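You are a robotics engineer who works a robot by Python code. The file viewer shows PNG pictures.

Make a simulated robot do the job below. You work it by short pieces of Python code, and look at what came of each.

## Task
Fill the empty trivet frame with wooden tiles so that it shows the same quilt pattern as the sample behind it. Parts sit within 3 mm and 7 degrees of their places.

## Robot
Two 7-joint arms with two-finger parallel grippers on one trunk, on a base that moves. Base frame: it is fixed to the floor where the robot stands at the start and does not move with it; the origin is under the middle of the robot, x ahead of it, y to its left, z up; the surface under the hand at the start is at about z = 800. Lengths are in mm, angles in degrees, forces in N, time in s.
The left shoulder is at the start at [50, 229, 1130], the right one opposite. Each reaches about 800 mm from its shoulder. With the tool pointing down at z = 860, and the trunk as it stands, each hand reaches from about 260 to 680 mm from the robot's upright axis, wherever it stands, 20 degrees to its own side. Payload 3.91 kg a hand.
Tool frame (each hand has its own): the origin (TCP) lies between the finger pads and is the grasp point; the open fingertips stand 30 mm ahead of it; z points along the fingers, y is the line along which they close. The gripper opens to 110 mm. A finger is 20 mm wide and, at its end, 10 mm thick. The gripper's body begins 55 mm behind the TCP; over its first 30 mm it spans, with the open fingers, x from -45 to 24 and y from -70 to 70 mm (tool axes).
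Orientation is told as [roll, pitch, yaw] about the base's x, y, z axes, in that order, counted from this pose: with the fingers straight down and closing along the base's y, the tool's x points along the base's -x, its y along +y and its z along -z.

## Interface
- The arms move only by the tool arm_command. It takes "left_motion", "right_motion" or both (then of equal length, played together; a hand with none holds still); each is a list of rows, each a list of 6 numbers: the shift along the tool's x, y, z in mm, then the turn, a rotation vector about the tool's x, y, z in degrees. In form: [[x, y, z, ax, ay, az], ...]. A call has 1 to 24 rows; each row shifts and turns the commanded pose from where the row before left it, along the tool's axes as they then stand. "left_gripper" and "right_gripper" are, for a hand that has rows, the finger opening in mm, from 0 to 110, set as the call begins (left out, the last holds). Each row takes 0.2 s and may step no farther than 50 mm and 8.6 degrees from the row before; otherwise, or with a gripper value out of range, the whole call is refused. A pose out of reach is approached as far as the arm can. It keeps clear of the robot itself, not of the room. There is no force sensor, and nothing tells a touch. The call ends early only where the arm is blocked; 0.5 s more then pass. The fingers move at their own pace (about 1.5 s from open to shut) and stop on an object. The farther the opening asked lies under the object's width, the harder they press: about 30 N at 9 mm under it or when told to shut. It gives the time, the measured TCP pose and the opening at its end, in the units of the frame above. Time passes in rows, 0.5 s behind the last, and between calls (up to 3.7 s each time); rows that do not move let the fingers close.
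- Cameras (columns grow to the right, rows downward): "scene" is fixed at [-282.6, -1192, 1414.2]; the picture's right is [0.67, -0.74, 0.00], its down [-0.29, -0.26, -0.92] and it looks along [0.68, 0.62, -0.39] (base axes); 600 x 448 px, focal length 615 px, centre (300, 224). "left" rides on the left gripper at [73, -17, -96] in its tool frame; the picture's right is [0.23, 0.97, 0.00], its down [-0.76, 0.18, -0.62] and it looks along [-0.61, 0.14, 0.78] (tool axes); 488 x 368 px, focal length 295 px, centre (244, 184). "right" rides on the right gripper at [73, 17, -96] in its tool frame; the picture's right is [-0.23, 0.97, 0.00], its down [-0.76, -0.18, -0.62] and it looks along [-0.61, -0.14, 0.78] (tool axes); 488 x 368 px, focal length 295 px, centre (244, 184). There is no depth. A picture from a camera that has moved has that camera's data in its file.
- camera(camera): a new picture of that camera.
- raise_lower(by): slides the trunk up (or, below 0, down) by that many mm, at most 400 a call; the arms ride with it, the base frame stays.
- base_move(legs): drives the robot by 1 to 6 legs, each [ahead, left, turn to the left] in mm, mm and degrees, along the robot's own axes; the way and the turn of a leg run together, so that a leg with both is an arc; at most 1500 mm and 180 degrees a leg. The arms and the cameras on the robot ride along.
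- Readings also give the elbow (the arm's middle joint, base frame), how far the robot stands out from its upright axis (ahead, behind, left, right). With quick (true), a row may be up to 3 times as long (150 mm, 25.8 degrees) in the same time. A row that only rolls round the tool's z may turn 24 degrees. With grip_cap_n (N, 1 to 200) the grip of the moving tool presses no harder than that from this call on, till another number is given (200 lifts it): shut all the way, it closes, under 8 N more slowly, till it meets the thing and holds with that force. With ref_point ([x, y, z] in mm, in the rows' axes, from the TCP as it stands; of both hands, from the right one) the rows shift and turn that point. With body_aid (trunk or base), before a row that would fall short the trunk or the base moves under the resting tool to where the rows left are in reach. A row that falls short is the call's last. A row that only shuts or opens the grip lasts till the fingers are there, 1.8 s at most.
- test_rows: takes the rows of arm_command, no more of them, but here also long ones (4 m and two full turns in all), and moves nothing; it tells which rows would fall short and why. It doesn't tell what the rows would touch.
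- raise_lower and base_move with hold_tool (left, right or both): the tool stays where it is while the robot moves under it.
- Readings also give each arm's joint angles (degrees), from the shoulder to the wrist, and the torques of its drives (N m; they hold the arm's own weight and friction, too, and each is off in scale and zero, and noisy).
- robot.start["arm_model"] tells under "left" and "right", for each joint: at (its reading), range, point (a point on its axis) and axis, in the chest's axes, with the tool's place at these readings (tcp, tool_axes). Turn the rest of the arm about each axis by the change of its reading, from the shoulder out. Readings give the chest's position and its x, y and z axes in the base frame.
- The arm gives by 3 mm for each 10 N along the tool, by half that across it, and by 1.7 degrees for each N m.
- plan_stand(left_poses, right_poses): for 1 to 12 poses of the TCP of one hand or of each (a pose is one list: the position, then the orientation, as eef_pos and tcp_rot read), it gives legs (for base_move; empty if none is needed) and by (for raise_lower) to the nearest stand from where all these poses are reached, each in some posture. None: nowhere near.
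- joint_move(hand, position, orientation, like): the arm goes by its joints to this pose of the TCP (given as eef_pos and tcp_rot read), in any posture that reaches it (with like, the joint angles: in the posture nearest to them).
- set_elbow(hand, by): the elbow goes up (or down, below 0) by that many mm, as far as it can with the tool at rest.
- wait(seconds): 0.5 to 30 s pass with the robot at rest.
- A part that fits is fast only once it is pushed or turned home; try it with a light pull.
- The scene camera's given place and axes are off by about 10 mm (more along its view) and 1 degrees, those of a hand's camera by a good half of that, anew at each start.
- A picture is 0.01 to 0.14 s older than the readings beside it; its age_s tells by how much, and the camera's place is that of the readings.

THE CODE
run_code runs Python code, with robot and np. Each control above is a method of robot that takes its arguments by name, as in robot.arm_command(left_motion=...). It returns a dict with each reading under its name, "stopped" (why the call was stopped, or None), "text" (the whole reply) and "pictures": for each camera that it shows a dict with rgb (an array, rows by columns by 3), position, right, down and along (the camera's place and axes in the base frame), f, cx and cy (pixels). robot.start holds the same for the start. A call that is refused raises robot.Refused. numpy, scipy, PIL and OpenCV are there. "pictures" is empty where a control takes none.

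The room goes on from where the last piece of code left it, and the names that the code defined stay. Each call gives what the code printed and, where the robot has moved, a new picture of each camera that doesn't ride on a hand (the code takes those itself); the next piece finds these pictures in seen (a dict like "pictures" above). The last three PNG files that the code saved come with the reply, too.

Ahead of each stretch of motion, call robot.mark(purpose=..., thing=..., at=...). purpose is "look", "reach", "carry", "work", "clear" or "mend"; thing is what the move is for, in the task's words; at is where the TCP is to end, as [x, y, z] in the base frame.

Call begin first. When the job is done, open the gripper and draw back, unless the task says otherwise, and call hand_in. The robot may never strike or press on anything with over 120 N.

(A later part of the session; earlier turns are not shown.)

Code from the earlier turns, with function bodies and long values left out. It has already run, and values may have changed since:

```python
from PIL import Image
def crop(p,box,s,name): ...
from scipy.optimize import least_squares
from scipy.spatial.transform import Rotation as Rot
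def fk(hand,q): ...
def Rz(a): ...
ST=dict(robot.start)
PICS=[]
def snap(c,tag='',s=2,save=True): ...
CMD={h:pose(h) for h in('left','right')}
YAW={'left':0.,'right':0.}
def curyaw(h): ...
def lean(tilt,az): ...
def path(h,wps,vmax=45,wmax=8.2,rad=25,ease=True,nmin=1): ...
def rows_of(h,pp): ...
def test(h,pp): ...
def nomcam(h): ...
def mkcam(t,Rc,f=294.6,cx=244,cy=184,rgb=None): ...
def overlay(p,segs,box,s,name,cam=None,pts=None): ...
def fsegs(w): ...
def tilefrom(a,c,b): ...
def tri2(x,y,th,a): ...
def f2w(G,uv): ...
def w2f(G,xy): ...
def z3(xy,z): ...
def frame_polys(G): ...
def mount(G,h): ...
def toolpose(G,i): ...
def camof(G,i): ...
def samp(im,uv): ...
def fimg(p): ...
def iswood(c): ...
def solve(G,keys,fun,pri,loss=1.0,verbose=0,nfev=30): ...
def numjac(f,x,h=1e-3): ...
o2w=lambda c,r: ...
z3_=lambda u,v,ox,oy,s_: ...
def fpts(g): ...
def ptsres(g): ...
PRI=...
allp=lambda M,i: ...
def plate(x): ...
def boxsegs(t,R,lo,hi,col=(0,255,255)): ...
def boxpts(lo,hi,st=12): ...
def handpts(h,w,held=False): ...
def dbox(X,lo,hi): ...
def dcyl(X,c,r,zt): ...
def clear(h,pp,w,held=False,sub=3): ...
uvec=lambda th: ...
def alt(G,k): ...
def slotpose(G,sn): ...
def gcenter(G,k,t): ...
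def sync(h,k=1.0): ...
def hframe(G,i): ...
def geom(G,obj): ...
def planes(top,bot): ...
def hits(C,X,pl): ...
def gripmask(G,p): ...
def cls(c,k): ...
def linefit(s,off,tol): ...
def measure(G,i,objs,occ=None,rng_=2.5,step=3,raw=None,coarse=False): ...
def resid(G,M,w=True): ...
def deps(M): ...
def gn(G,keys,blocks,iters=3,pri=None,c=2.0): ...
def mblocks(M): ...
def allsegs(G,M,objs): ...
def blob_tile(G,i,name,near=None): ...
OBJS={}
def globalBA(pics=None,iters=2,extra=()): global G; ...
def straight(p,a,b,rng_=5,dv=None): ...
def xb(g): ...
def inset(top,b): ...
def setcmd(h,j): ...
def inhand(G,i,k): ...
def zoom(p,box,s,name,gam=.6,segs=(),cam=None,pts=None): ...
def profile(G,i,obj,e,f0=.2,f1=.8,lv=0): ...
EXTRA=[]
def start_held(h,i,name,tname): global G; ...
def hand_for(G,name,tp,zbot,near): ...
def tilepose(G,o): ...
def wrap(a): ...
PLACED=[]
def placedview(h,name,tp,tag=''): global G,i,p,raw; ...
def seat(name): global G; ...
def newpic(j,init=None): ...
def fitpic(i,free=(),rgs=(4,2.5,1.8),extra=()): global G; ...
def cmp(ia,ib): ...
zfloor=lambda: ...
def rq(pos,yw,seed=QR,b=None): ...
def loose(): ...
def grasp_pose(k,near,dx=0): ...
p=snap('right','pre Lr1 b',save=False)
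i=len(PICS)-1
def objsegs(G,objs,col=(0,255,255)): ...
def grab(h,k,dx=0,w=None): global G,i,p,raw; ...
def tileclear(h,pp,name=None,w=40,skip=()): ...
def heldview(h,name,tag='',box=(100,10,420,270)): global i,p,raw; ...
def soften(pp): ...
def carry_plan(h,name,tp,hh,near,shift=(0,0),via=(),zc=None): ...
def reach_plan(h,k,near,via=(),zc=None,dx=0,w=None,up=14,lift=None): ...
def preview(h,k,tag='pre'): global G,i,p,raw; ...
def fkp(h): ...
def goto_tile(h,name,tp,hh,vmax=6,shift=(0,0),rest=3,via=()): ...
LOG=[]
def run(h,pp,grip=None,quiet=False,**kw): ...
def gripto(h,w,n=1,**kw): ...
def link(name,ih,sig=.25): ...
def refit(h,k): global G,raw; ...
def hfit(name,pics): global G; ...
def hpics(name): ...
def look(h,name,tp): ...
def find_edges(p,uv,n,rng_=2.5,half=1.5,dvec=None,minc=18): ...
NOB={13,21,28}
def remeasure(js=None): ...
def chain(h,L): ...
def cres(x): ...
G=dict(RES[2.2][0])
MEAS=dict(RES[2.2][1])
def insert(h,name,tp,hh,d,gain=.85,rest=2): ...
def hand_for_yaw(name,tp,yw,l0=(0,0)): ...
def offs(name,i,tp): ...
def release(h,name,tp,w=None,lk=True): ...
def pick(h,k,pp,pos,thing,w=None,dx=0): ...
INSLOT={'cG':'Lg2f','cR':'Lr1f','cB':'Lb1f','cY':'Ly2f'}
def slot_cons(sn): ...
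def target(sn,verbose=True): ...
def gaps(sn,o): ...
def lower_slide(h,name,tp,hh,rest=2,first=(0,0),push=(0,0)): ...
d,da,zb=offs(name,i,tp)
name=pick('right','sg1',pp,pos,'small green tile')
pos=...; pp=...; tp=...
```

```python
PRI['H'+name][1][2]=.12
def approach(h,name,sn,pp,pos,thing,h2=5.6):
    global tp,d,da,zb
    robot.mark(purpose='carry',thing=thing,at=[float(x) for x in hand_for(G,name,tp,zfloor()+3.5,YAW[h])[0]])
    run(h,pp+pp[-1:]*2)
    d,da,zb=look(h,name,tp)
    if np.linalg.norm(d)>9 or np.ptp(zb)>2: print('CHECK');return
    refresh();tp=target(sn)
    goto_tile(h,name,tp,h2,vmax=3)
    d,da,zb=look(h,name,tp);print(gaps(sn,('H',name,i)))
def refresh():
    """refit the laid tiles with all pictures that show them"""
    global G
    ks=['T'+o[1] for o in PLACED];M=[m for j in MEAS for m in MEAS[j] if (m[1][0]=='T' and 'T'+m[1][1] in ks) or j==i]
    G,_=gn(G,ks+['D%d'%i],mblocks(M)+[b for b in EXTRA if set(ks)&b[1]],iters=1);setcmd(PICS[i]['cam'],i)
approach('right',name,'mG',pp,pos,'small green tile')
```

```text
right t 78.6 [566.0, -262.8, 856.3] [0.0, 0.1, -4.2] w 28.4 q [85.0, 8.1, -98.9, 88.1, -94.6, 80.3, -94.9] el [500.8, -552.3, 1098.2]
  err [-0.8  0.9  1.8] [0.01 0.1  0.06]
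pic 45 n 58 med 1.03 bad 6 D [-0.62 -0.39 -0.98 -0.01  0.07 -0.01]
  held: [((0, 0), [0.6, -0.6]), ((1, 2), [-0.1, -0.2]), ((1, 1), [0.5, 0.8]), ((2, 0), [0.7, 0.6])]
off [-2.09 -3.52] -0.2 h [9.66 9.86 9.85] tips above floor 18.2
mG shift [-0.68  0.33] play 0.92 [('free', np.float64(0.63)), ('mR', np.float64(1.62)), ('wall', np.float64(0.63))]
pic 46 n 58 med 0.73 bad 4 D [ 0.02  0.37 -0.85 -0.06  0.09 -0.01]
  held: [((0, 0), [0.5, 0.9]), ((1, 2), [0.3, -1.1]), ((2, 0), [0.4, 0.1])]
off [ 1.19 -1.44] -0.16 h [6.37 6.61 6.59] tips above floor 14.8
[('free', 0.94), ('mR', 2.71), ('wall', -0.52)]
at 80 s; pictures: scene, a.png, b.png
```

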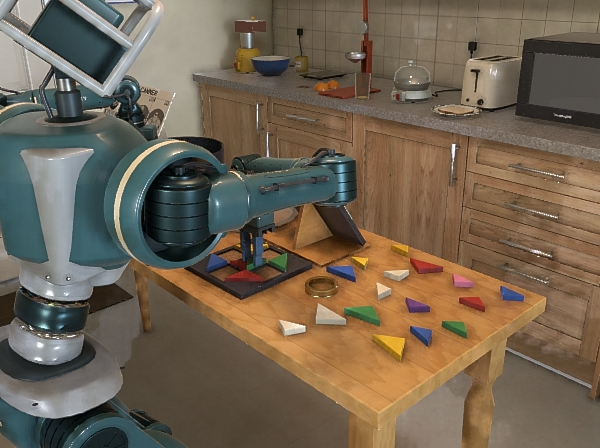

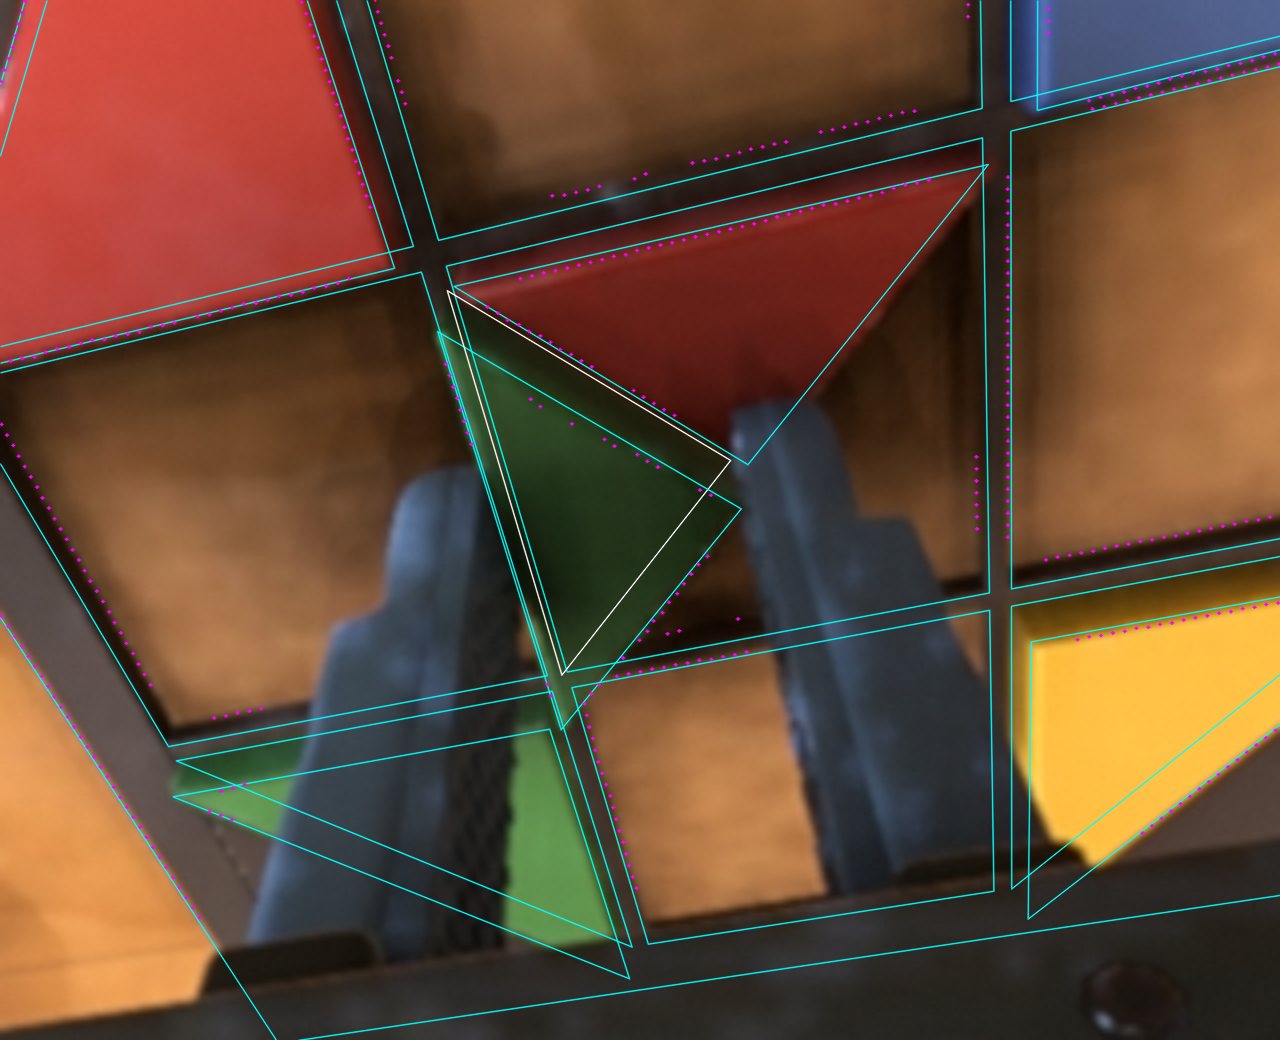

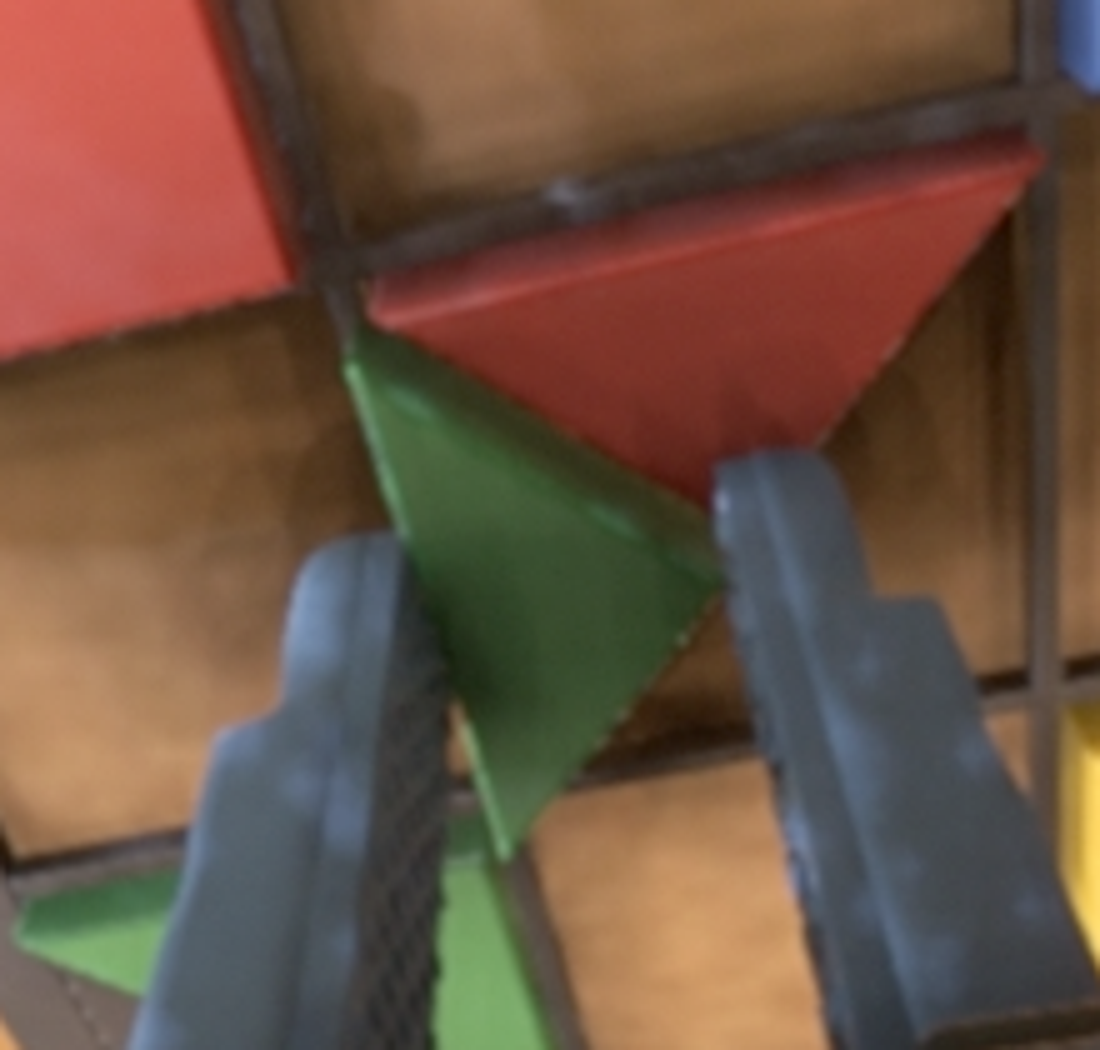

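```python
def remeasure(js=None,rg=2.5):
    for j in (js or MEAS): MEAS[j]=[m for m in measure(G,j,OBJS[j],rng_=rg if j>6 else 1.8) if not(j in NOB and m[1][0]=='H' and m[3]==1)]
remeasure([45,46],3.5);sd=globalBA(extra=EXTRA);remeasure([38,39,40,41,42,45,46]);sd=globalBA(extra=EXTRA);print(G['ZF'],G['BS'],G['BV'])
for j in(42,45,46):
    print(j,G['D%d'%j],[(m[1][1] if len(m[1])>1 else 'O',m[2],m[3],np.round(resid(G,[m],False),1).tolist()) for m in MEAS[j]])
for sn,k in INSLOT.items(): print(sn,G['T'+k][:2]-slotpose(G,sn)[:2],wrap(G['T'+k][2]-slotpose(G,sn)[2]))
tp=target('mG')
for j in(45,46): offs(name,j,tp);print(fk('right',PICS[j]['q'])[0],toolpose(G,j)[0])
print(np.array(LOG[-1]['rows']).sum(0))
```

```text
n 2122 med|r| 0.4 >3: 0.032
Mleft [ 1.11 -4.01  5.42  0.28 -0.06  0.23] +- [0.25 0.2  0.36 0.04 0.05 0.05]
Mright [-0.82 -6.99  0.6  -0.22 -0.24 -0.32] +- [0.18 0.12 0.36 0.02 0.03 0.04]
F [ 569.24 -244.9    -3.88] +- [0.14 0.15 0.04]
FD [ 63.     2.97 105.04  92.66 125.71  12.07   6.99] +- [0.05 0.02 0.08 0.07 0.13 0.15 0.12]
TD [40.96 28.61 12.11] +- [0.05 0.06 0.08]
z0 [799.5] +- [0.38]
n 2116 med|r| 0.4 >3: 0.028
Mleft [ 1.1  -4.01  5.41  0.28 -0.06  0.23] +- [0.25 0.2  0.36 0.04 0.05 0.05]
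Mright [-0.81 -7.    0.6  -0.22 -0.24 -0.33] +- [0.18 0.12 0.36 0.02 0.03 0.04]
F [ 569.24 -244.9    -3.88] +- [0.14 0.15 0.04]
FD [ 63.     2.97 105.04  92.66 125.71  12.07   6.98] +- [0.05 0.02 0.08 0.07 0.13 0.15 0.12]
TD [40.96 28.62 12.1 ] +- [0.05 0.06 0.08]
z0 [799.51] +- [0.38]
[7.84] [-0.06  1.06] [0.84]
42 [ 0.24  0.28 -0.24 -0.03 -0.05 -0.02] [('O', 3, 0, [-0.1, -0.0]), (0, 0, 1, [-0.1, -0.1]), (0, 1, 1, [0.0, 0.1]), (0, 3, 0, [0.1, -0.2]), (2, 0, 1, [0.2, 0.2]), (2, 2, 1, [-0.0, 0.1]), (2, 3, 1, [-0.1, -0.2]), (4, 1, 1, [-0.2, -0.2]), (6, 0, 1, [1.0, 0.6]), (6, 3, 0, [-0.6, -1.0]), (8, 1, 1, [-0.1, 0.0]), (8, 2, 0, [-1.2, -1.3]), ('sr1f', 0, 0, [0.7, 0.5]), ('sr1f', 1, 2, [-0.6, -0.9]), ('sr1f', 2, 0, [-0.1, 0.0]), ('Lg2f', 0, 2, [0.0, 0.0]), ('Lg2f', 2, 0, [-0.0, 0.0]), ('Lr1f', 0, 2, [0.2, 0.1]), ('Lb1f', 0, 0, [-0.0, -0.1]), ('Lb1f', 1, 2, [-0.1, -0.3]), ('Lb1f', 2, 0, [0.1, 0.1]), ('Ly2f', 0, 2, [-0.3, -0.1]), ('Ly2f', 1, 0, [0.0, -0.1])]
45 [-0.41 -0.27 -0.85 -0.05  0.14  0.01] [('O', 0, 0, [-0.2, 0.0]), ('O', 2, 0, [0.2, 0.2]), (0, 0, 1, [0.1, -0.1]), (0, 3, 0, [0.0, 0.1]), (2, 0, 1, [0.2, 0.2]), (2, 1, 1, [0.0, -0.0]), (2, 2, 0, [-0.0, 0.2]), (2, 3, 0, [-0.2, 0.0]), (4, 0, 1, [0.2, 0.0]), (4, 2, 1, [-0.0, -1.4]), (4, 3, 1, [0.2, 0.3]), (6, 1, 1, [-0.4, -0.4]), (6, 2, 1, [-0.1, 0.1]), (8, 1, 1, [0.0, -0.0]), (8, 2, 1, [0.2, -0.7]), ('sg1h', 0, 0, [0.4, -0.6]), ('sg1h', 1, 2, [2.2, 2.1]), ('sg1h', 1, 1, [0.2, 0.6]), ('sg1h', 2, 0, [0.3, 0.1]), ('Lr1f', 0, 0, [0.0, 0.1]), ('Lr1f', 1, 2, [0.7, 0.6]), ('Lr1f', 2, 0, [-0.1, 0.0]), ('Lb1f', 0, 2, [2.3, 2.4]), ('Lb1f', 1, 0, [0.0, 0.2]), ('Ly2f', 0, 2, [0.2, 0.0]), ('Ly2f', 2, 0, [0.1, 0.1]), ('sr1f', 0, 0, [-0.2, -0.4]), ('sr1f', 1, 0, [0.0, -0.2]), ('sr1f', 2, 2, [-0.4, -0.7])]
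46 [ 0.09  0.36 -0.76 -0.06  0.08  0.04] [('O', 0, 0, [-0.3, 0.0]), ('O', 2, 0, [0.4, 0.3]), (0, 0, 1, [0.0, -0.0]), (0, 3, 0, [0.0, 0.0]), (2, 0, 1, [0.2, 0.2]), (2, 1, 1, [0.1, 0.1]), (2, 2, 0, [-0.2, 0.0]), (2, 3, 0, [-0.2, -0.2]), (4, 0, 1, [-0.1, -0.2]), (4, 2, 1, [-0.2, -0.4]), (4, 3, 1, [0.3, 0.2]), (6, 1, 1, [-0.2, -0.4]), (6, 2, 1, [-0.1, 0.1]), (8, 1, 1, [-0.4, -0.1]), (8, 2, 1, [0.7, -1.0]), ('sg1h', 0, 0, [0.3, 0.8]), ('sg1h', 1, 2, [2.2, 2.2]), ('sg1h', 2, 0, [0.3, 0.0]), ('Lg2f', 1, 2, [0.6, 0.1]), ('Lg2f', 2, 0, [0.1, -0.1]), ('Lr1f', 0, 0, [0.0, 0.0]), ('Lr1f', 1, 2, [0.5, 0.4]), ('Lr1f', 2, 0, [0.0, -0.1]), ('Lb1f', 0, 2, [0.1, -0.0]), ('Lb1f', 1, 0, [0.1, 0.2]), ('Ly2f', 0, 2, [0.2, 0.0]), ('Ly2f', 1, 2, [2.4, 2.4]), ('Ly2f', 2, 0, [0.1, 0.0]), ('sr1f', 0, 0, [-0.0, -0.9]), ('sr1f', 1, 0, [1.8, 1.5]), ('sr1f', 2, 2, [0.9, 0.1])]
cG [-0.25  0.15] -0.11878632990197957
cR [ 0.25 -0.33] 0.012970498725792368
cB [-0.21 -0.32] 0.4135136047124206
cY [ 0.04 -0.13] 0.05264928014526049
mR [-0.5   0.27] -0.43470533332762784
mG shift [-0.76  0.38] play 0.91 [('free', np.float64(0.58)), ('mR', np.float64(1.69)), ('wall', np.float64(0.58))]
off [-1.68 -3.54] -0.13 h [9.68 9.75 9.81] tips above floor 18.1
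[ 424.86   35.32 -272.24] [ 565.59 -263.07  855.45]
off [ 1.27 -1.44] -0.1 h [6.17 6.26 6.24] tips above floor 14.6
[ 428.15   37.83 -275.64] [ 568.49 -261.04  851.94]
[-1.39  3.75  4.17 -0.03 -0.18 -0.2 ]
at 80 s; pictures: none, as the robot has not moved
```

```python
def chain_err(h='right',L=None):
    L=L or [e for e in LOG if e['h']==h];T=chain(h,L)
    obs=[(k,e['pic']) for k,e in enumerate(L) if 'D%d'%e['pic'] in G and (k+1==len(L) or L[k+1]['pic']!=e['pic'])]
    def cres(x):
        t0,R0_=toolpose(G,obs[0][1]);t0=t0+x[:3];R0_=Rot.from_rotvec(np.radians(x[3:])).as_matrix()@R0_;o=[]
        for k,j in obs:
            t,R=toolpose(G,j);o.append(np.r_[t-(t0+R0_@T[k][0]),np.degrees(Rot.from_matrix(R@(R0_@T[k][1]).T).as_rotvec())])
        return np.array(o)
    s3=least_squares(lambda x:(cres(x)*[1,1,1,3,3,3]).ravel(),np.zeros(6))
    return L,obs,cres(s3.x)
L,obs,E=chain_err()
qp=None
for (k,j),r in zip(obs,E):
    q=np.array(L[k]['q']);print(j,PICS[j]['tag'][:8].ljust(8),str(len(L[k]['rows'])).rjust(2),r,'dq',np.round(q-qp,1) if qp is not None else '', 'tq',L[k]['tq']);qp=q
print(E.std(0))
```

```text
25 held Lb1  0 [ 1.02  1.78 -0.86 -0.09 -0.11 -0.1 ] dq  tq [10.99, 0.37, 4.72, 1.61, 0.03, 0.06, -0.09]
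26          12 [ 0.32  0.78 -0.29  0.1  -0.1   0.11] dq [ -1.1 -41.1   8.2 -45.1   8.1   4.   42.1] tq [13.77, -0.63, 5.49, 1.19, 0.06, 0.07, -0.14]
27           4 [ 0.4   0.29 -0.53  0.19 -0.04 -0.12] dq [-0.4  0.1 -0.3 -0.2 -0.3 -0.4  0.4] tq [13.82, -1.24, 5.5, 1.19, -0.01, 0.14, -0.19]
28           5 [ 0.15  0.3   0.2   0.05 -0.31  0.12] dq [-0.1 -0.4 -0.4 -0.3 -0.5 -0.1 -0.3] tq [13.42, -1.57, 5.46, 1.05, -0.03, 0.21, -0.16]
29 rel Lb1h  1 [ 0.13  0.32  0.11  0.04 -0.31  0.09] dq [-0.1  0.  -0.1  0.   0.   0.   0. ] tq [13.41, -0.98, 5.65, 1.03, 0.03, 0.07, -0.15]
30 pre Ly2  16 [ 0.08 -0.07 -0.21 -0.18  0.24  0.02] dq [   2.4   38.3    3.2  -31.4    9.    -3.  -118.2] tq [17.7, 1.08, 4.46, 0.54, -0.02, 0.01, -0.07]
31 held Ly2  1 [-0.34  0.06 -0.12 -0.01  0.31  0.12] dq [-1.3  0.4  0.   0.6 -0.3 -1.8 -0.2] tq [16.94, 0.57, 4.25, -0.08, 0.13, 0.06, -0.14]
32          17 [-0.31  0.14 -0.09  0.09  0.43 -0.24] dq [  1.6 -42.5  -3.5   7.7  -2.8   2.6   9.2] tq [16.01, -0.98, 4.86, 0.65, 0.05, 0.03, -0.08]
33           4 [-0.94 -0.92  0.19 -0.25 -0.05 -0.17] dq [ 0.  -0.2 -0.3 -0.1 -0.3 -0.1 -0.4] tq [15.63, -0.12, 4.51, 0.15, 0.05, 0.08, -0.1]
34           7 [-0.73 -0.36  0.1  -0.09  0.25 -0.01] dq [-0.7 -0.1 -0.1 -0.7  0.  -0.5 -0.5] tq [15.44, -0.66, 4.86, 0.61, 0.05, 0.01, -0.17]
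35 rel Ly2h  1 [-0.75 -0.35  0.1  -0.1   0.22  0.01] dq [0.  0.  0.  0.  0.  0.  0.1] tq [15.77, -1.08, 4.51, 0.68, 0.06, 0.05, -0.13]
36 pre sr1  16 [ 0.33 -0.75  0.53  0.29 -0.1  -0.12] dq [-2.  92.9 -1.7 66.8 -7.6 -5.8 18.9] tq [6.05, 1.46, 4.74, 1.15, 0.12, 0.04, -0.11]
37 held sr1  1 [ 0.13  0.36  0.43 -0.04  0.16  0.3 ] dq [-1.7 -1.3 -0.9 -0.8 -1.7 -1.   1.2] tq [6.44, 1.55, 4.43, 1.18, 0.06, 0.03, -0.16]
38          16 [-0.6  -0.25  0.11 -0.05  0.1   0.1 ] dq [  3.8 -78.8   3.3 -38.7   5.7   8.7  39.9] tq [14.81, -0.25, 5.44, 1.51, 0.02, 0.0, -0.1]
39           4 [ 0.04 -0.5   0.3  -0.08 -0.04 -0.06] dq [-0.2 -0.2 -0.2 -0.1 -0.3 -0.2  0.2] tq [14.44, -1.08, 5.72, 0.77, -0.03, 0.05, -0.12]
40           5 [ 0.38 -0.01  0.57 -0.13 -0.12 -0.11] dq [-0.4 -0.1 -0.3 -0.3 -0.3 -0.4  0. ] tq [14.42, -0.8, 5.58, 1.02, 0.02, 0.03, -0.15]
41           4 [ 0.29 -0.04  0.1  -0.14 -0.22 -0.19] dq [-0.1  0.1 -0.1  0.3 -0.2 -0.1  0.2] tq [14.22, -1.02, 5.39, 1.04, 0.14, 0.0, -0.17]
42 rel sr1h  1 [ 0.25 -0.04  0.07 -0.15 -0.21 -0.19] dq [0. 0. 0. 0. 0. 0. 0.] tq [14.22, -0.79, 5.51, 0.96, 0.04, 0.04, -0.13]
43 pre sg1  15 [ 0.65 -0.77 -0.24  0.1  -0.14 -0.22] dq [   3.8   73.3  -10.2   49.6   -7.7   -6.4 -107.8] tq [6.6, 0.15, 4.26, 1.26, 0.01, 0.02, -0.04]
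44 held sg1  1 [ 0.36  0.28 -1.08 -0.02 -0.07 -0.03] dq [-2.  -1.3 -1.1 -0.6 -2.8 -1.3  1.3] tq [6.92, 0.85, 3.76, 1.57, 0.11, 0.09, -0.16]
45          14 [-1.04  0.69 -0.02 -0.13  0.16  0.04] dq [  2.  -69.2   8.8 -48.2  14.6   5.6  14.4] tq [15.11, 0.18, 5.79, 0.57, -0.02, 0.02, -0.11]
46           6 [ 0.2  -0.92  0.63 -0.05  0.28 -0.12] dq [-0.4 -0.6 -0.1 -1.3 -0.2 -0.3 -0.7] tq [13.74, -0.36, 4.6, 0.36, -0.02, -0.08, -0.13]
[0.52 0.61 0.42 0.13 0.21 0.14]
at 80 s; pictures: none, as the robot has not moved
```

```python
def cmd_est(h,rho):
    """best guess of where the hand ends up if told to stay: realized pose minus the part of the error that will not persist"""
    setcmd(h,i)
    L=[e for e in LOG if e['h']==h and e.get('seg',0)==SEG]
    if len(L)<5: return
    L,obs,E=chain_err(h,L[-22:])
    if obs[-1][1]!=i or len(obs)<5: return
    e=E[-1]*(1-rho);CMD[h]=(CMD[h][0]-e[:3],Rot.from_rotvec(-np.radians(e[3:])).as_matrix()@CMD[h][1]);YAW[h]=curyaw(h)[0]
    print('   arm error now',E[-1])
SEG=0
def nudge(h,name,tp,hh,rho=.6,rest=3,vmax=3):
    cmd_est(h,rho)
    pos,yw=hand_for(G,name,tp,zfloor()+hh,YAW[h]);pos[:2]=hand_for_yaw(name,tp,yw)
    pp=path(h,[(pos,yw)],vmax=vmax);run(h,pp+pp[-1:]*rest,quiet=True)
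def shifted(sn,du,dv):
    t=slotpose(G,sn);t[:2]+=Rz(G['F'][2])[:2,:2]@[du,dv];return t
tp=shifted('mG',-.2,.35)
nudge('right',name,tp,5.0)
d,da,zb=look('right',name,tp);print(gaps('mG',('H',name,i)))
```

```text
arm error now [ 0.32 -0.77  0.55 -0.05  0.25 -0.13]
pic 47 n 60 med 0.56 bad 4 D [-0.26 -0.71 -0.51 -0.03  0.12  0.08]
  held: [((0, 0), [0.3, 0.6]), ((1, 2), [0.1, -1.1]), ((2, 0), [0.5, 0.1])]
off [ 0.69 -0.71] 0.36 h [6.25 6.39 6.23] tips above floor 14.5
[('free', 0.25), ('mR', 2.22), ('wall', 0.09)]
at 81 s; pictures: scene, a.png, b.png
```

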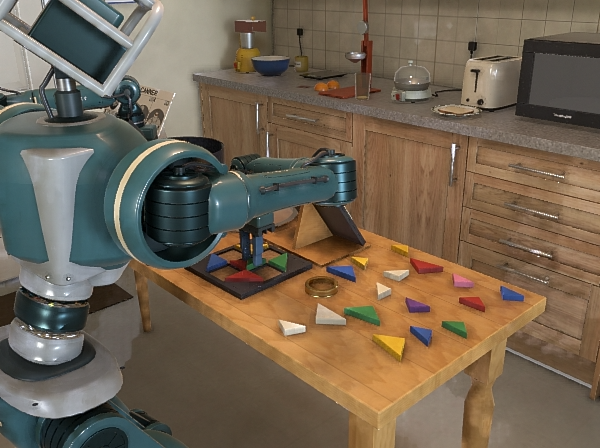

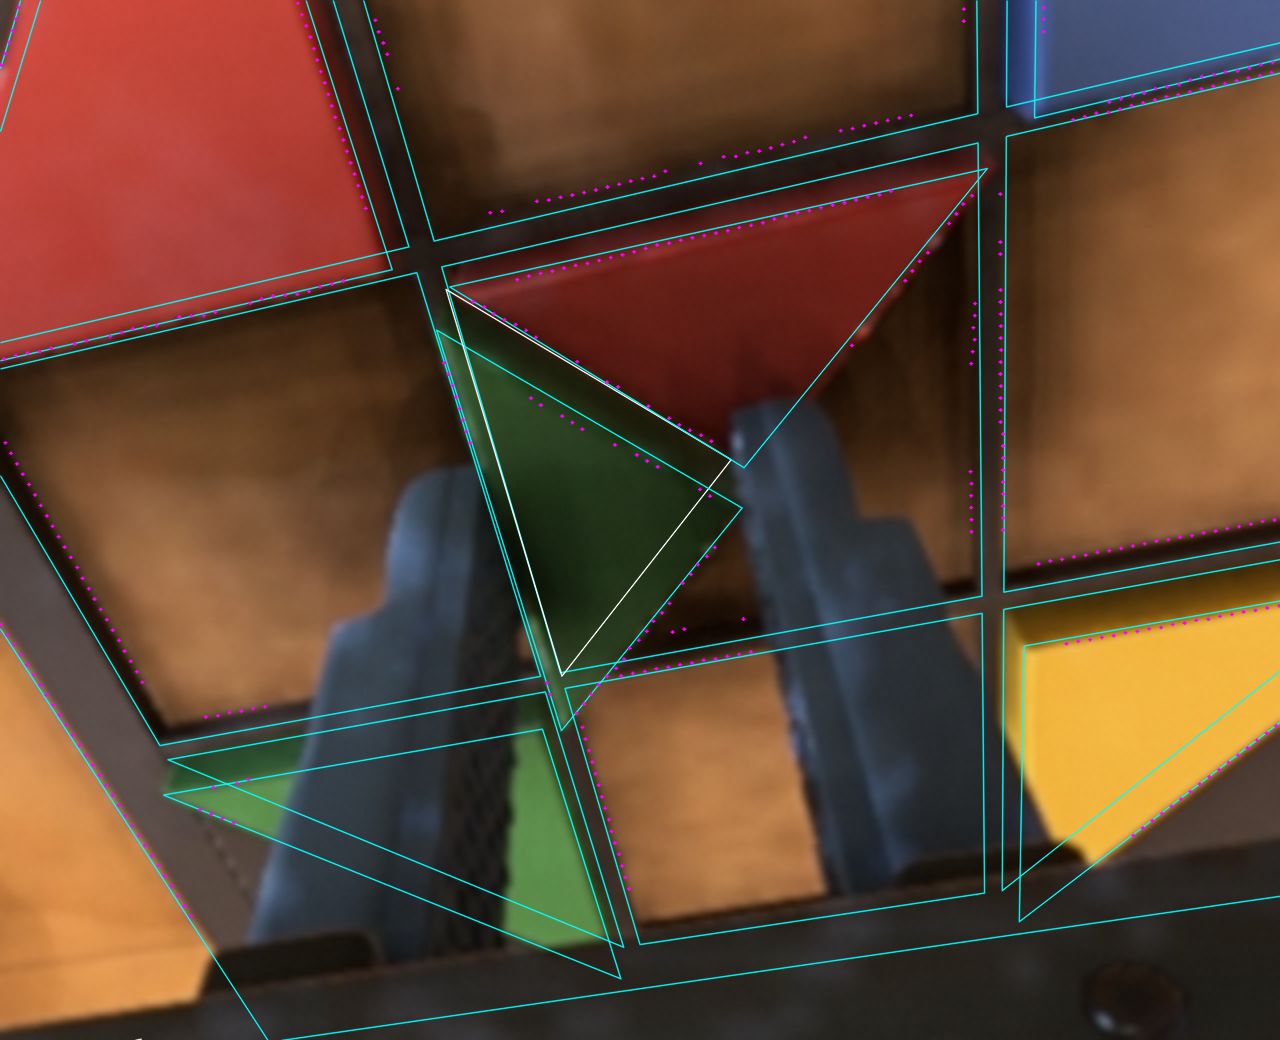

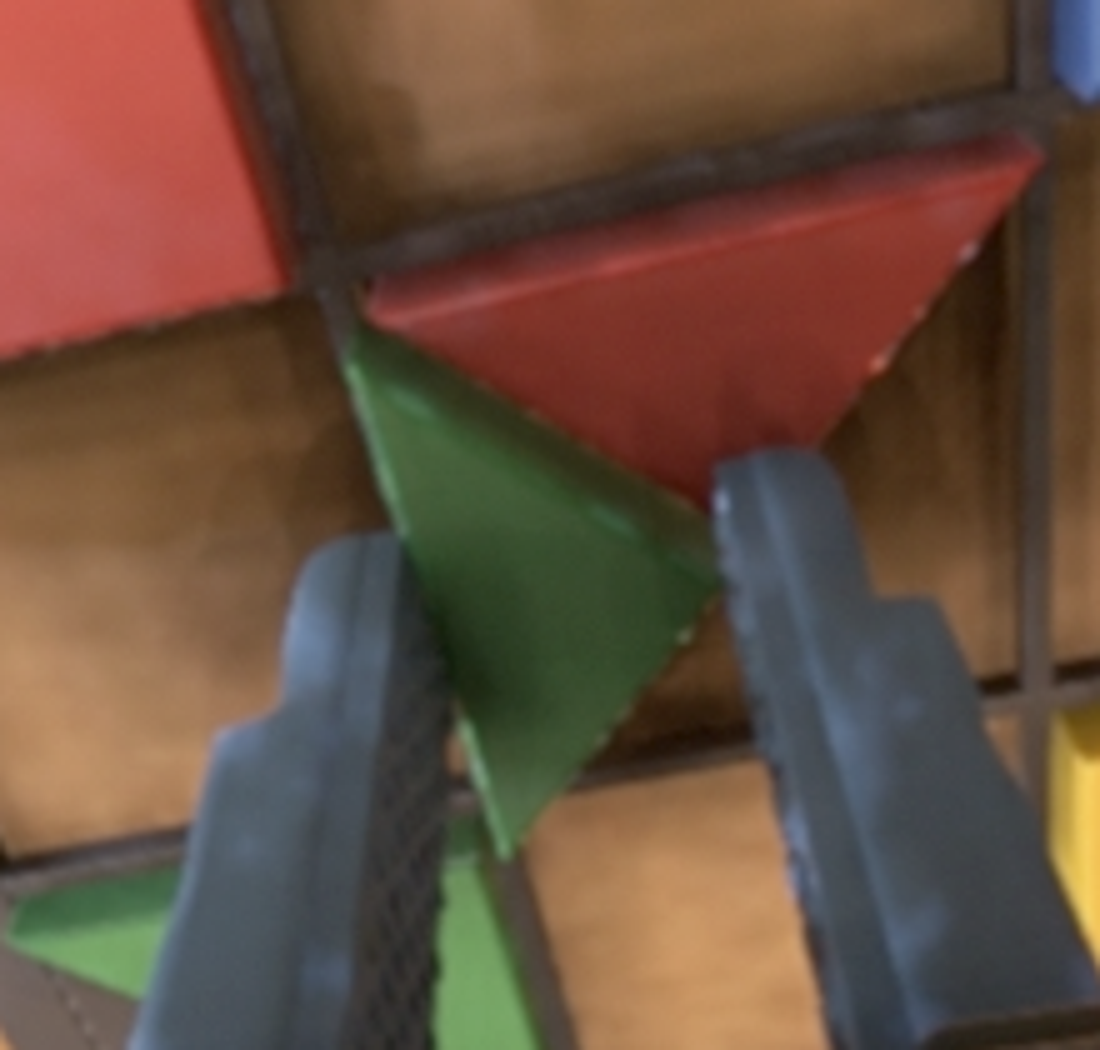

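```python
L,obs,E=chain_err()
for (k,j),r in list(zip(obs,E))[-4:]: print(j,r,L[k]['q'],L[k]['tq'],L[k]['chest'],np.array(L[k]['rows']).sum(0),fk('right',L[k]['q'])[0])
a=PICS[46]['rgb'].astype(float);b=PICS[47]['rgb'].astype(float)
Image.fromarray(np.clip(128+3*(b-a),0,255).astype(np.uint8)[:280]).resize((488*3,280*3),Image.BICUBIC).save('a.png')
ps=snap('scene',save=False);crop(ps,(215,225,305,290),12,'b.png')
```

```text
44 [ 0.36  0.38 -1.22 -0.02 -0.08 -0.03] [83.0, 77.3, -107.7, 136.3, -109.2, 74.7, -109.3] [6.92, 0.85, 3.76, 1.57, 0.11, 0.09, -0.16] [141.0, -299.1, 1132.6] [0. 0. 0. 0. 0. 0.] [ 286.74 -283.1  -293.05]
45 [-1.07  0.75 -0.1  -0.14  0.16  0.04] [85.0, 8.1, -98.9, 88.1, -94.6, 80.3, -94.9] [15.11, 0.18, 5.79, 0.57, -0.02, 0.02, -0.11] [140.4, -299.0, 1128.8] [-101.09  331.04  -16.16   -0.19   -0.1    -4.44] [ 424.86   35.32 -272.24]
46 [ 0.17 -0.86  0.56 -0.06  0.27 -0.12] [84.6, 7.5, -99.0, 86.8, -94.8, 80.0, -95.6] [13.74, -0.36, 4.6, 0.36, -0.02, -0.08, -0.13] [140.2, -299.0, 1128.8] [-1.39  3.75  4.17 -0.03 -0.18 -0.2 ] [ 428.15   37.83 -275.64]
47 [ 0.68 -1.39  1.52  0.12  0.18  0.27] [84.6, 7.5, -99.0, 86.9, -95.0, 79.9, -95.8] [12.87, -1.15, 4.66, 0.75, 0.22, -0.24, -0.13] [140.2, -299.1, 1128.8] [ 0.73  1.11  1.02  0.07 -0.07 -0.05] [ 428.29   38.22 -275.61]
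at 81 s; pictures: a.png, b.png
```

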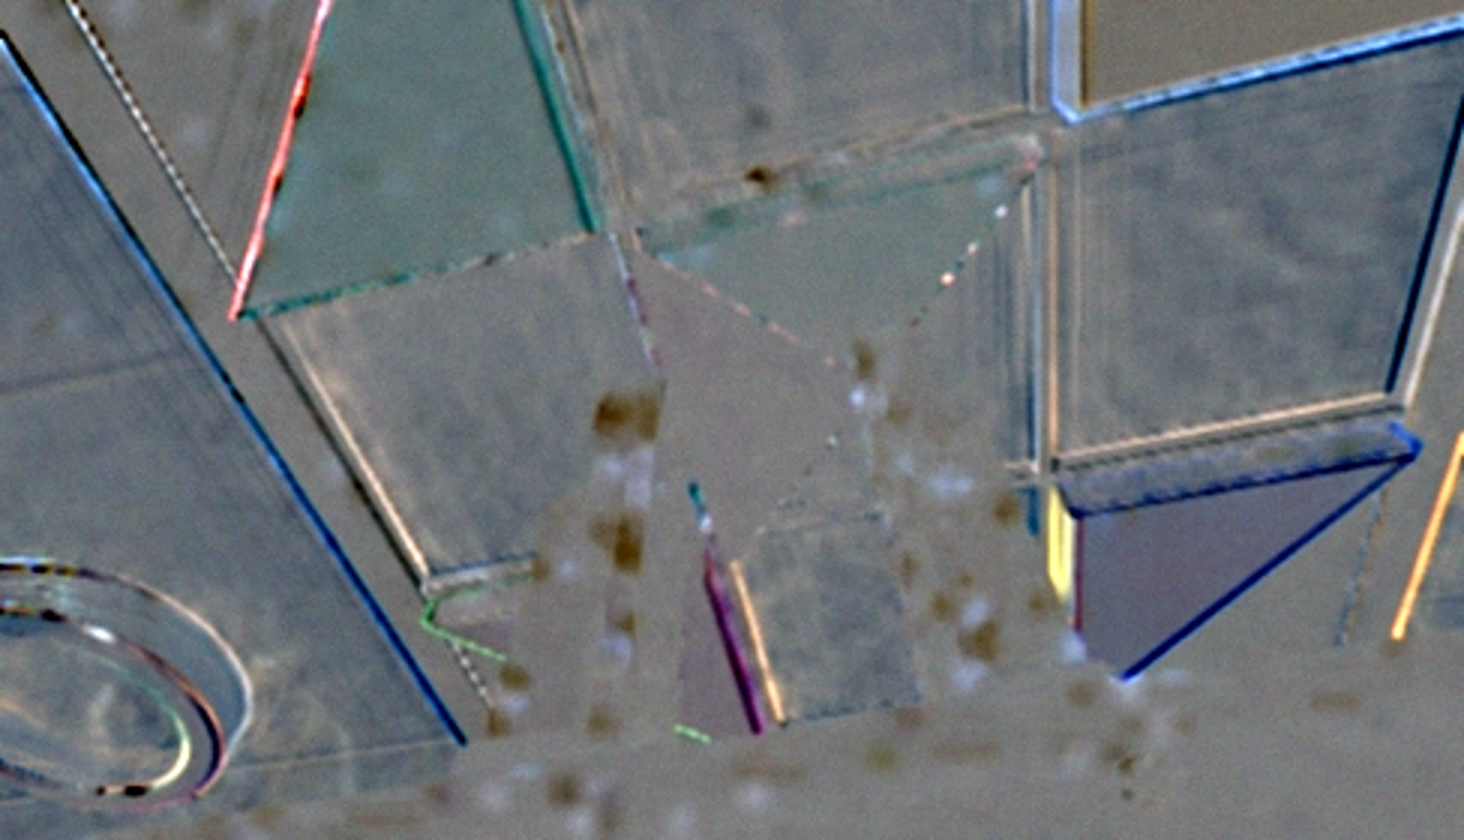

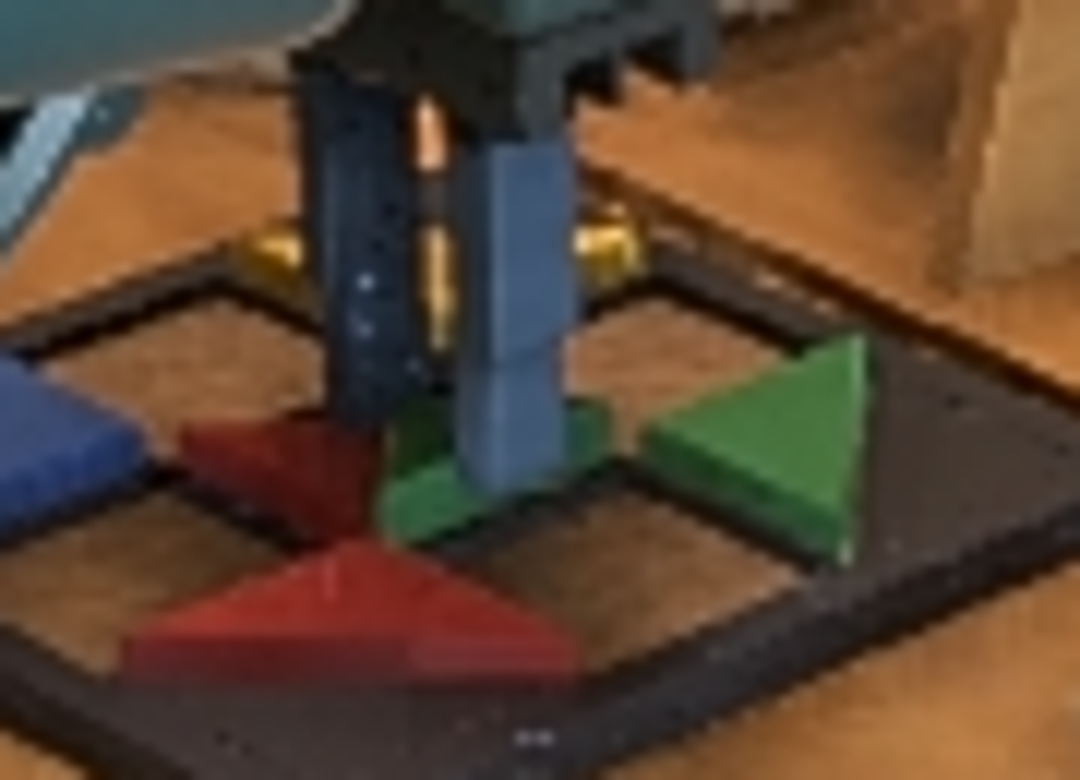

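```python
TIP=2.5
def newversion(sn,since):
    """a laid tile has been shifted: give it a fresh pose from picture 'since' on"""
    old=INSLOT[sn];new=old+'x';G['T'+new]=G['T'+old].copy();PRI['T'+new]=(G['T'+old].copy(),np.array([1.2,1.2,2.]))
    PLACED[PLACED.index(('T',old,1))]=('T',new,1);INSLOT[sn]=new
    for j in MEAS:
        if j>=since: OBJS[j]=[('T',new,1) if o==('T',old,1) else o for o in OBJS[j]];MEAS[j]=[m for m in MEAS[j] if m[1]!=('T',old,1)]
newversion('mR',46)
for j in(46,47): OBJS[j]=[o for o in OBJS[j] if o!=('T',INSLOT['mR'],1)]
BADE={46,47}
setcmd('right',47);e=E[-1];CMD['right']=(CMD['right'][0]-e[:3],Rot.from_rotvec(-np.radians(e[3:])).as_matrix()@CMD['right'][1]);YAW['right']=curyaw('right')[0]
robot.mark(purpose='carry',thing='small green tile',at=[float(x) for x in CMD['right'][0]+[0,-.5,2.4]])
pp=path('right',[(CMD['right'][0]+[-.1,-.5,2.4],YAW['right'])],vmax=3);run('right',pp+pp[-1:]*3)
d,da,zb=look('right',name,tp);refresh();remeasure([i]);refresh();print(gaps('mG',('H',name,i)),gaps('mR',('T',INSLOT['mR'],1)),ST['right_joint torques'],G['T'+INSLOT['mR']]-slotpose(G,'mR'))
overlay(p,objsegs(G,OBJS[i])+[(toolpose(G,i)[0]+toolpose(G,i)[1]@np.array(a),toolpose(G,i)[0]+toolpose(G,i)[1]@np.array(b),(255,255,0)) for a,b in fsegs(28.4)],(170,50,370,210),7,'a.png',camof(G,i))
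```

```text
right t 81.7 [566.7, -260.4, 853.1] [0.1, 0.0, -3.8] w 28.4 q [84.6, 7.5, -99.1, 87.2, -94.9, 79.9, -95.6] el [499.6, -546.3, 1095.6]
  err [-0.9 -0.9  0.3] [ 0.1  -0.01  0.19]
pic 49 n 60 med 0.44 bad 4 D [ 0.23  0.14 -1.14  0.    0.13  0.11]
  held: [((0, 0), [0.1, -0.0]), ((1, 2), [0.2, -1.0]), ((2, 0), [0.3, 0.1])]
off [-0.8  -0.62] 0.41 h [6.29 6.46 6.4 ] tips above floor 14.6
[('free', 1.27), ('mR', 1.49), ('wall', 0.13)] [('free', 1.3), ('free', -0.38), ('wall', -0.07)] [14.69, -0.87, 5.45, 0.41, 0.04, 0.11, -0.13] [-0.16  1.2   0.83]
at 82 s; pictures: scene, b.png, a.png
```

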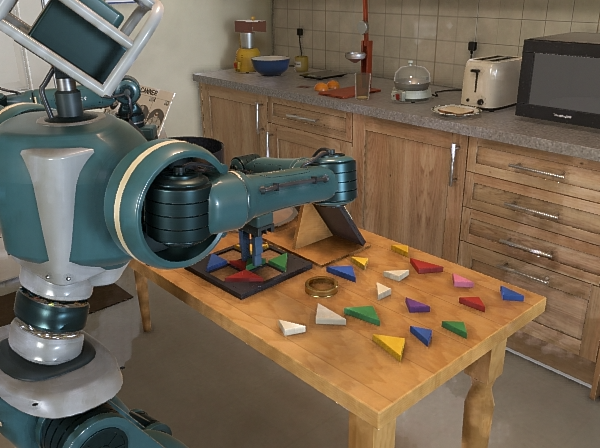

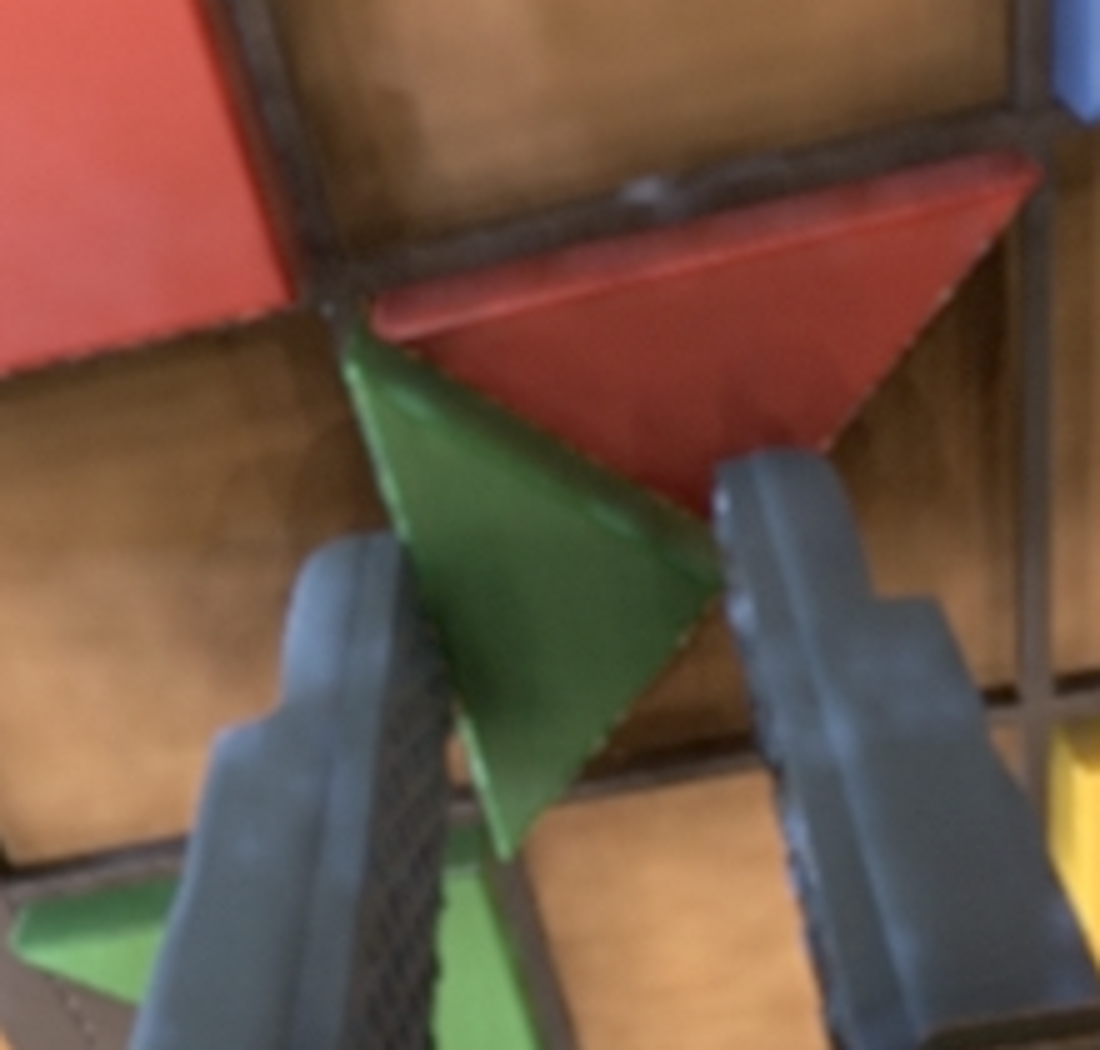

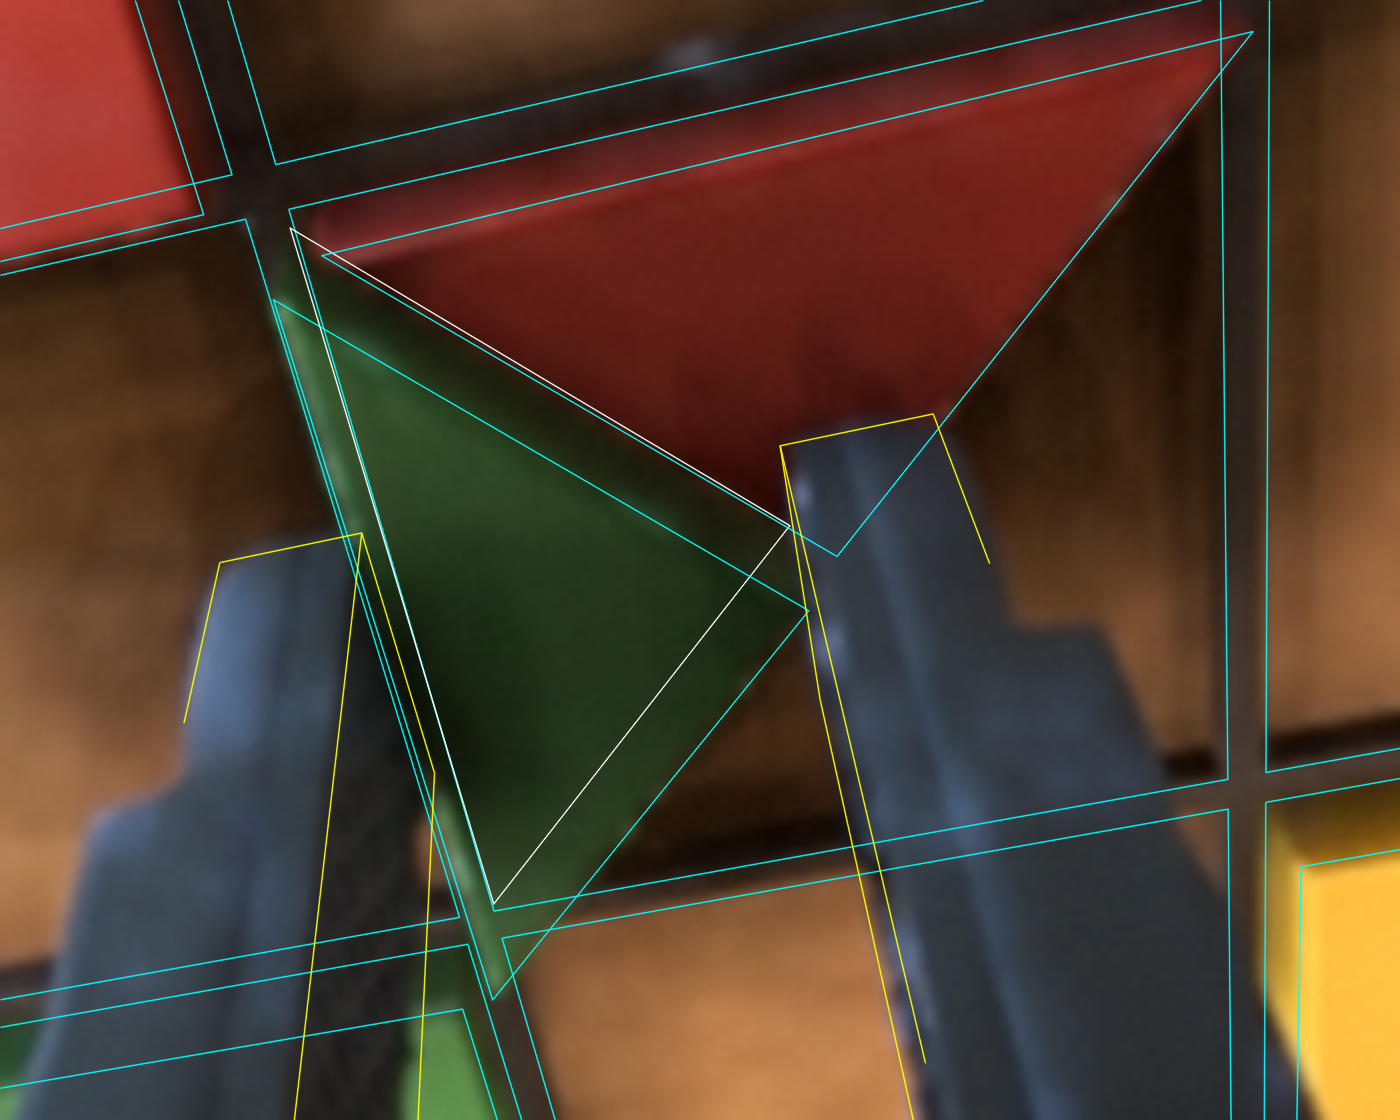

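```python
def chain_err(h='right',L=None):
    L=L or [e for e in LOG if e['h']==h];T=chain(h,L)
    obs=[(k,e['pic']) for k,e in enumerate(L) if 'D%d'%e['pic'] in G and e['pic'] not in BADE and (k+1==len(L) or L[k+1]['pic']!=e['pic'])]
    def cres(x):
        t0,R0_=toolpose(G,obs[0][1]);k0=obs[0][0];R0_=Rot.from_rotvec(np.radians(x[3:])).as_matrix()@R0_@T[k0][1].T;t0=t0+x[:3]-R0_@T[k0][0];o=[]
        for k,j in obs:
            t,R=toolpose(G,j);o.append(np.r_[t-(t0+R0_@T[k][0]),np.degrees(Rot.from_matrix(R@(R0_@T[k][1]).T).as_rotvec())])
        return np.array(o)
    s3=least_squares(lambda x:(cres(x)*[1,1,1,3,3,3]).ravel(),np.zeros(6))
    return L,obs,cres(s3.x)
def hmin(name,cl=.7): return G['H'+name][3]+TIP+cl
def nudge(h,name,tp,hh,rho=.75,rest=3,vmax=3):
    cmd_est(h,rho)
    pos,yw=hand_for(G,name,tp,zfloor()+hh,YAW[h]);pos[:2]=hand_for_yaw(name,tp,yw);print('   step',pos-CMD[h][0])
    pp=path(h,[(pos,yw)],vmax=vmax);run(h,pp+pp[-1:]*rest,quiet=True)
print(G['H'+name],hmin(name))
nudge('right',name,tp,hmin(name))
d,da,zb=look('right',name,tp);print(gaps('mG',('H',name,i)),ST['right_joint torques'])
```

```text
[  0.42 -14.37  90.22   3.89   0.14  -0.01] 7.094528653899874
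   arm error now [-0.42 -0.53 -0.7   0.08  0.07  0.24]
   step [0.67 0.49 0.5 ]
pic 50 n 58 med 0.36 bad 0 D [-0.32 -1.32  0.6  -0.04  0.1   0.03]
  held: [((0, 0), [-0.1, 0.4]), ((1, 2), [-1.2, -0.7]), ((2, 0), [0.0, -0.0])]
off [-0.    0.11] -0.19 h [7.27 7.53 7.47] tips above floor 15.7
[('free', 0.36), ('mR', 1.51), ('wall', 0.94)] [14.55, -0.75, 5.53, 0.52, 0.04, 0.03, -0.11]
at 83 s; pictures: scene, a.png, b.png
```

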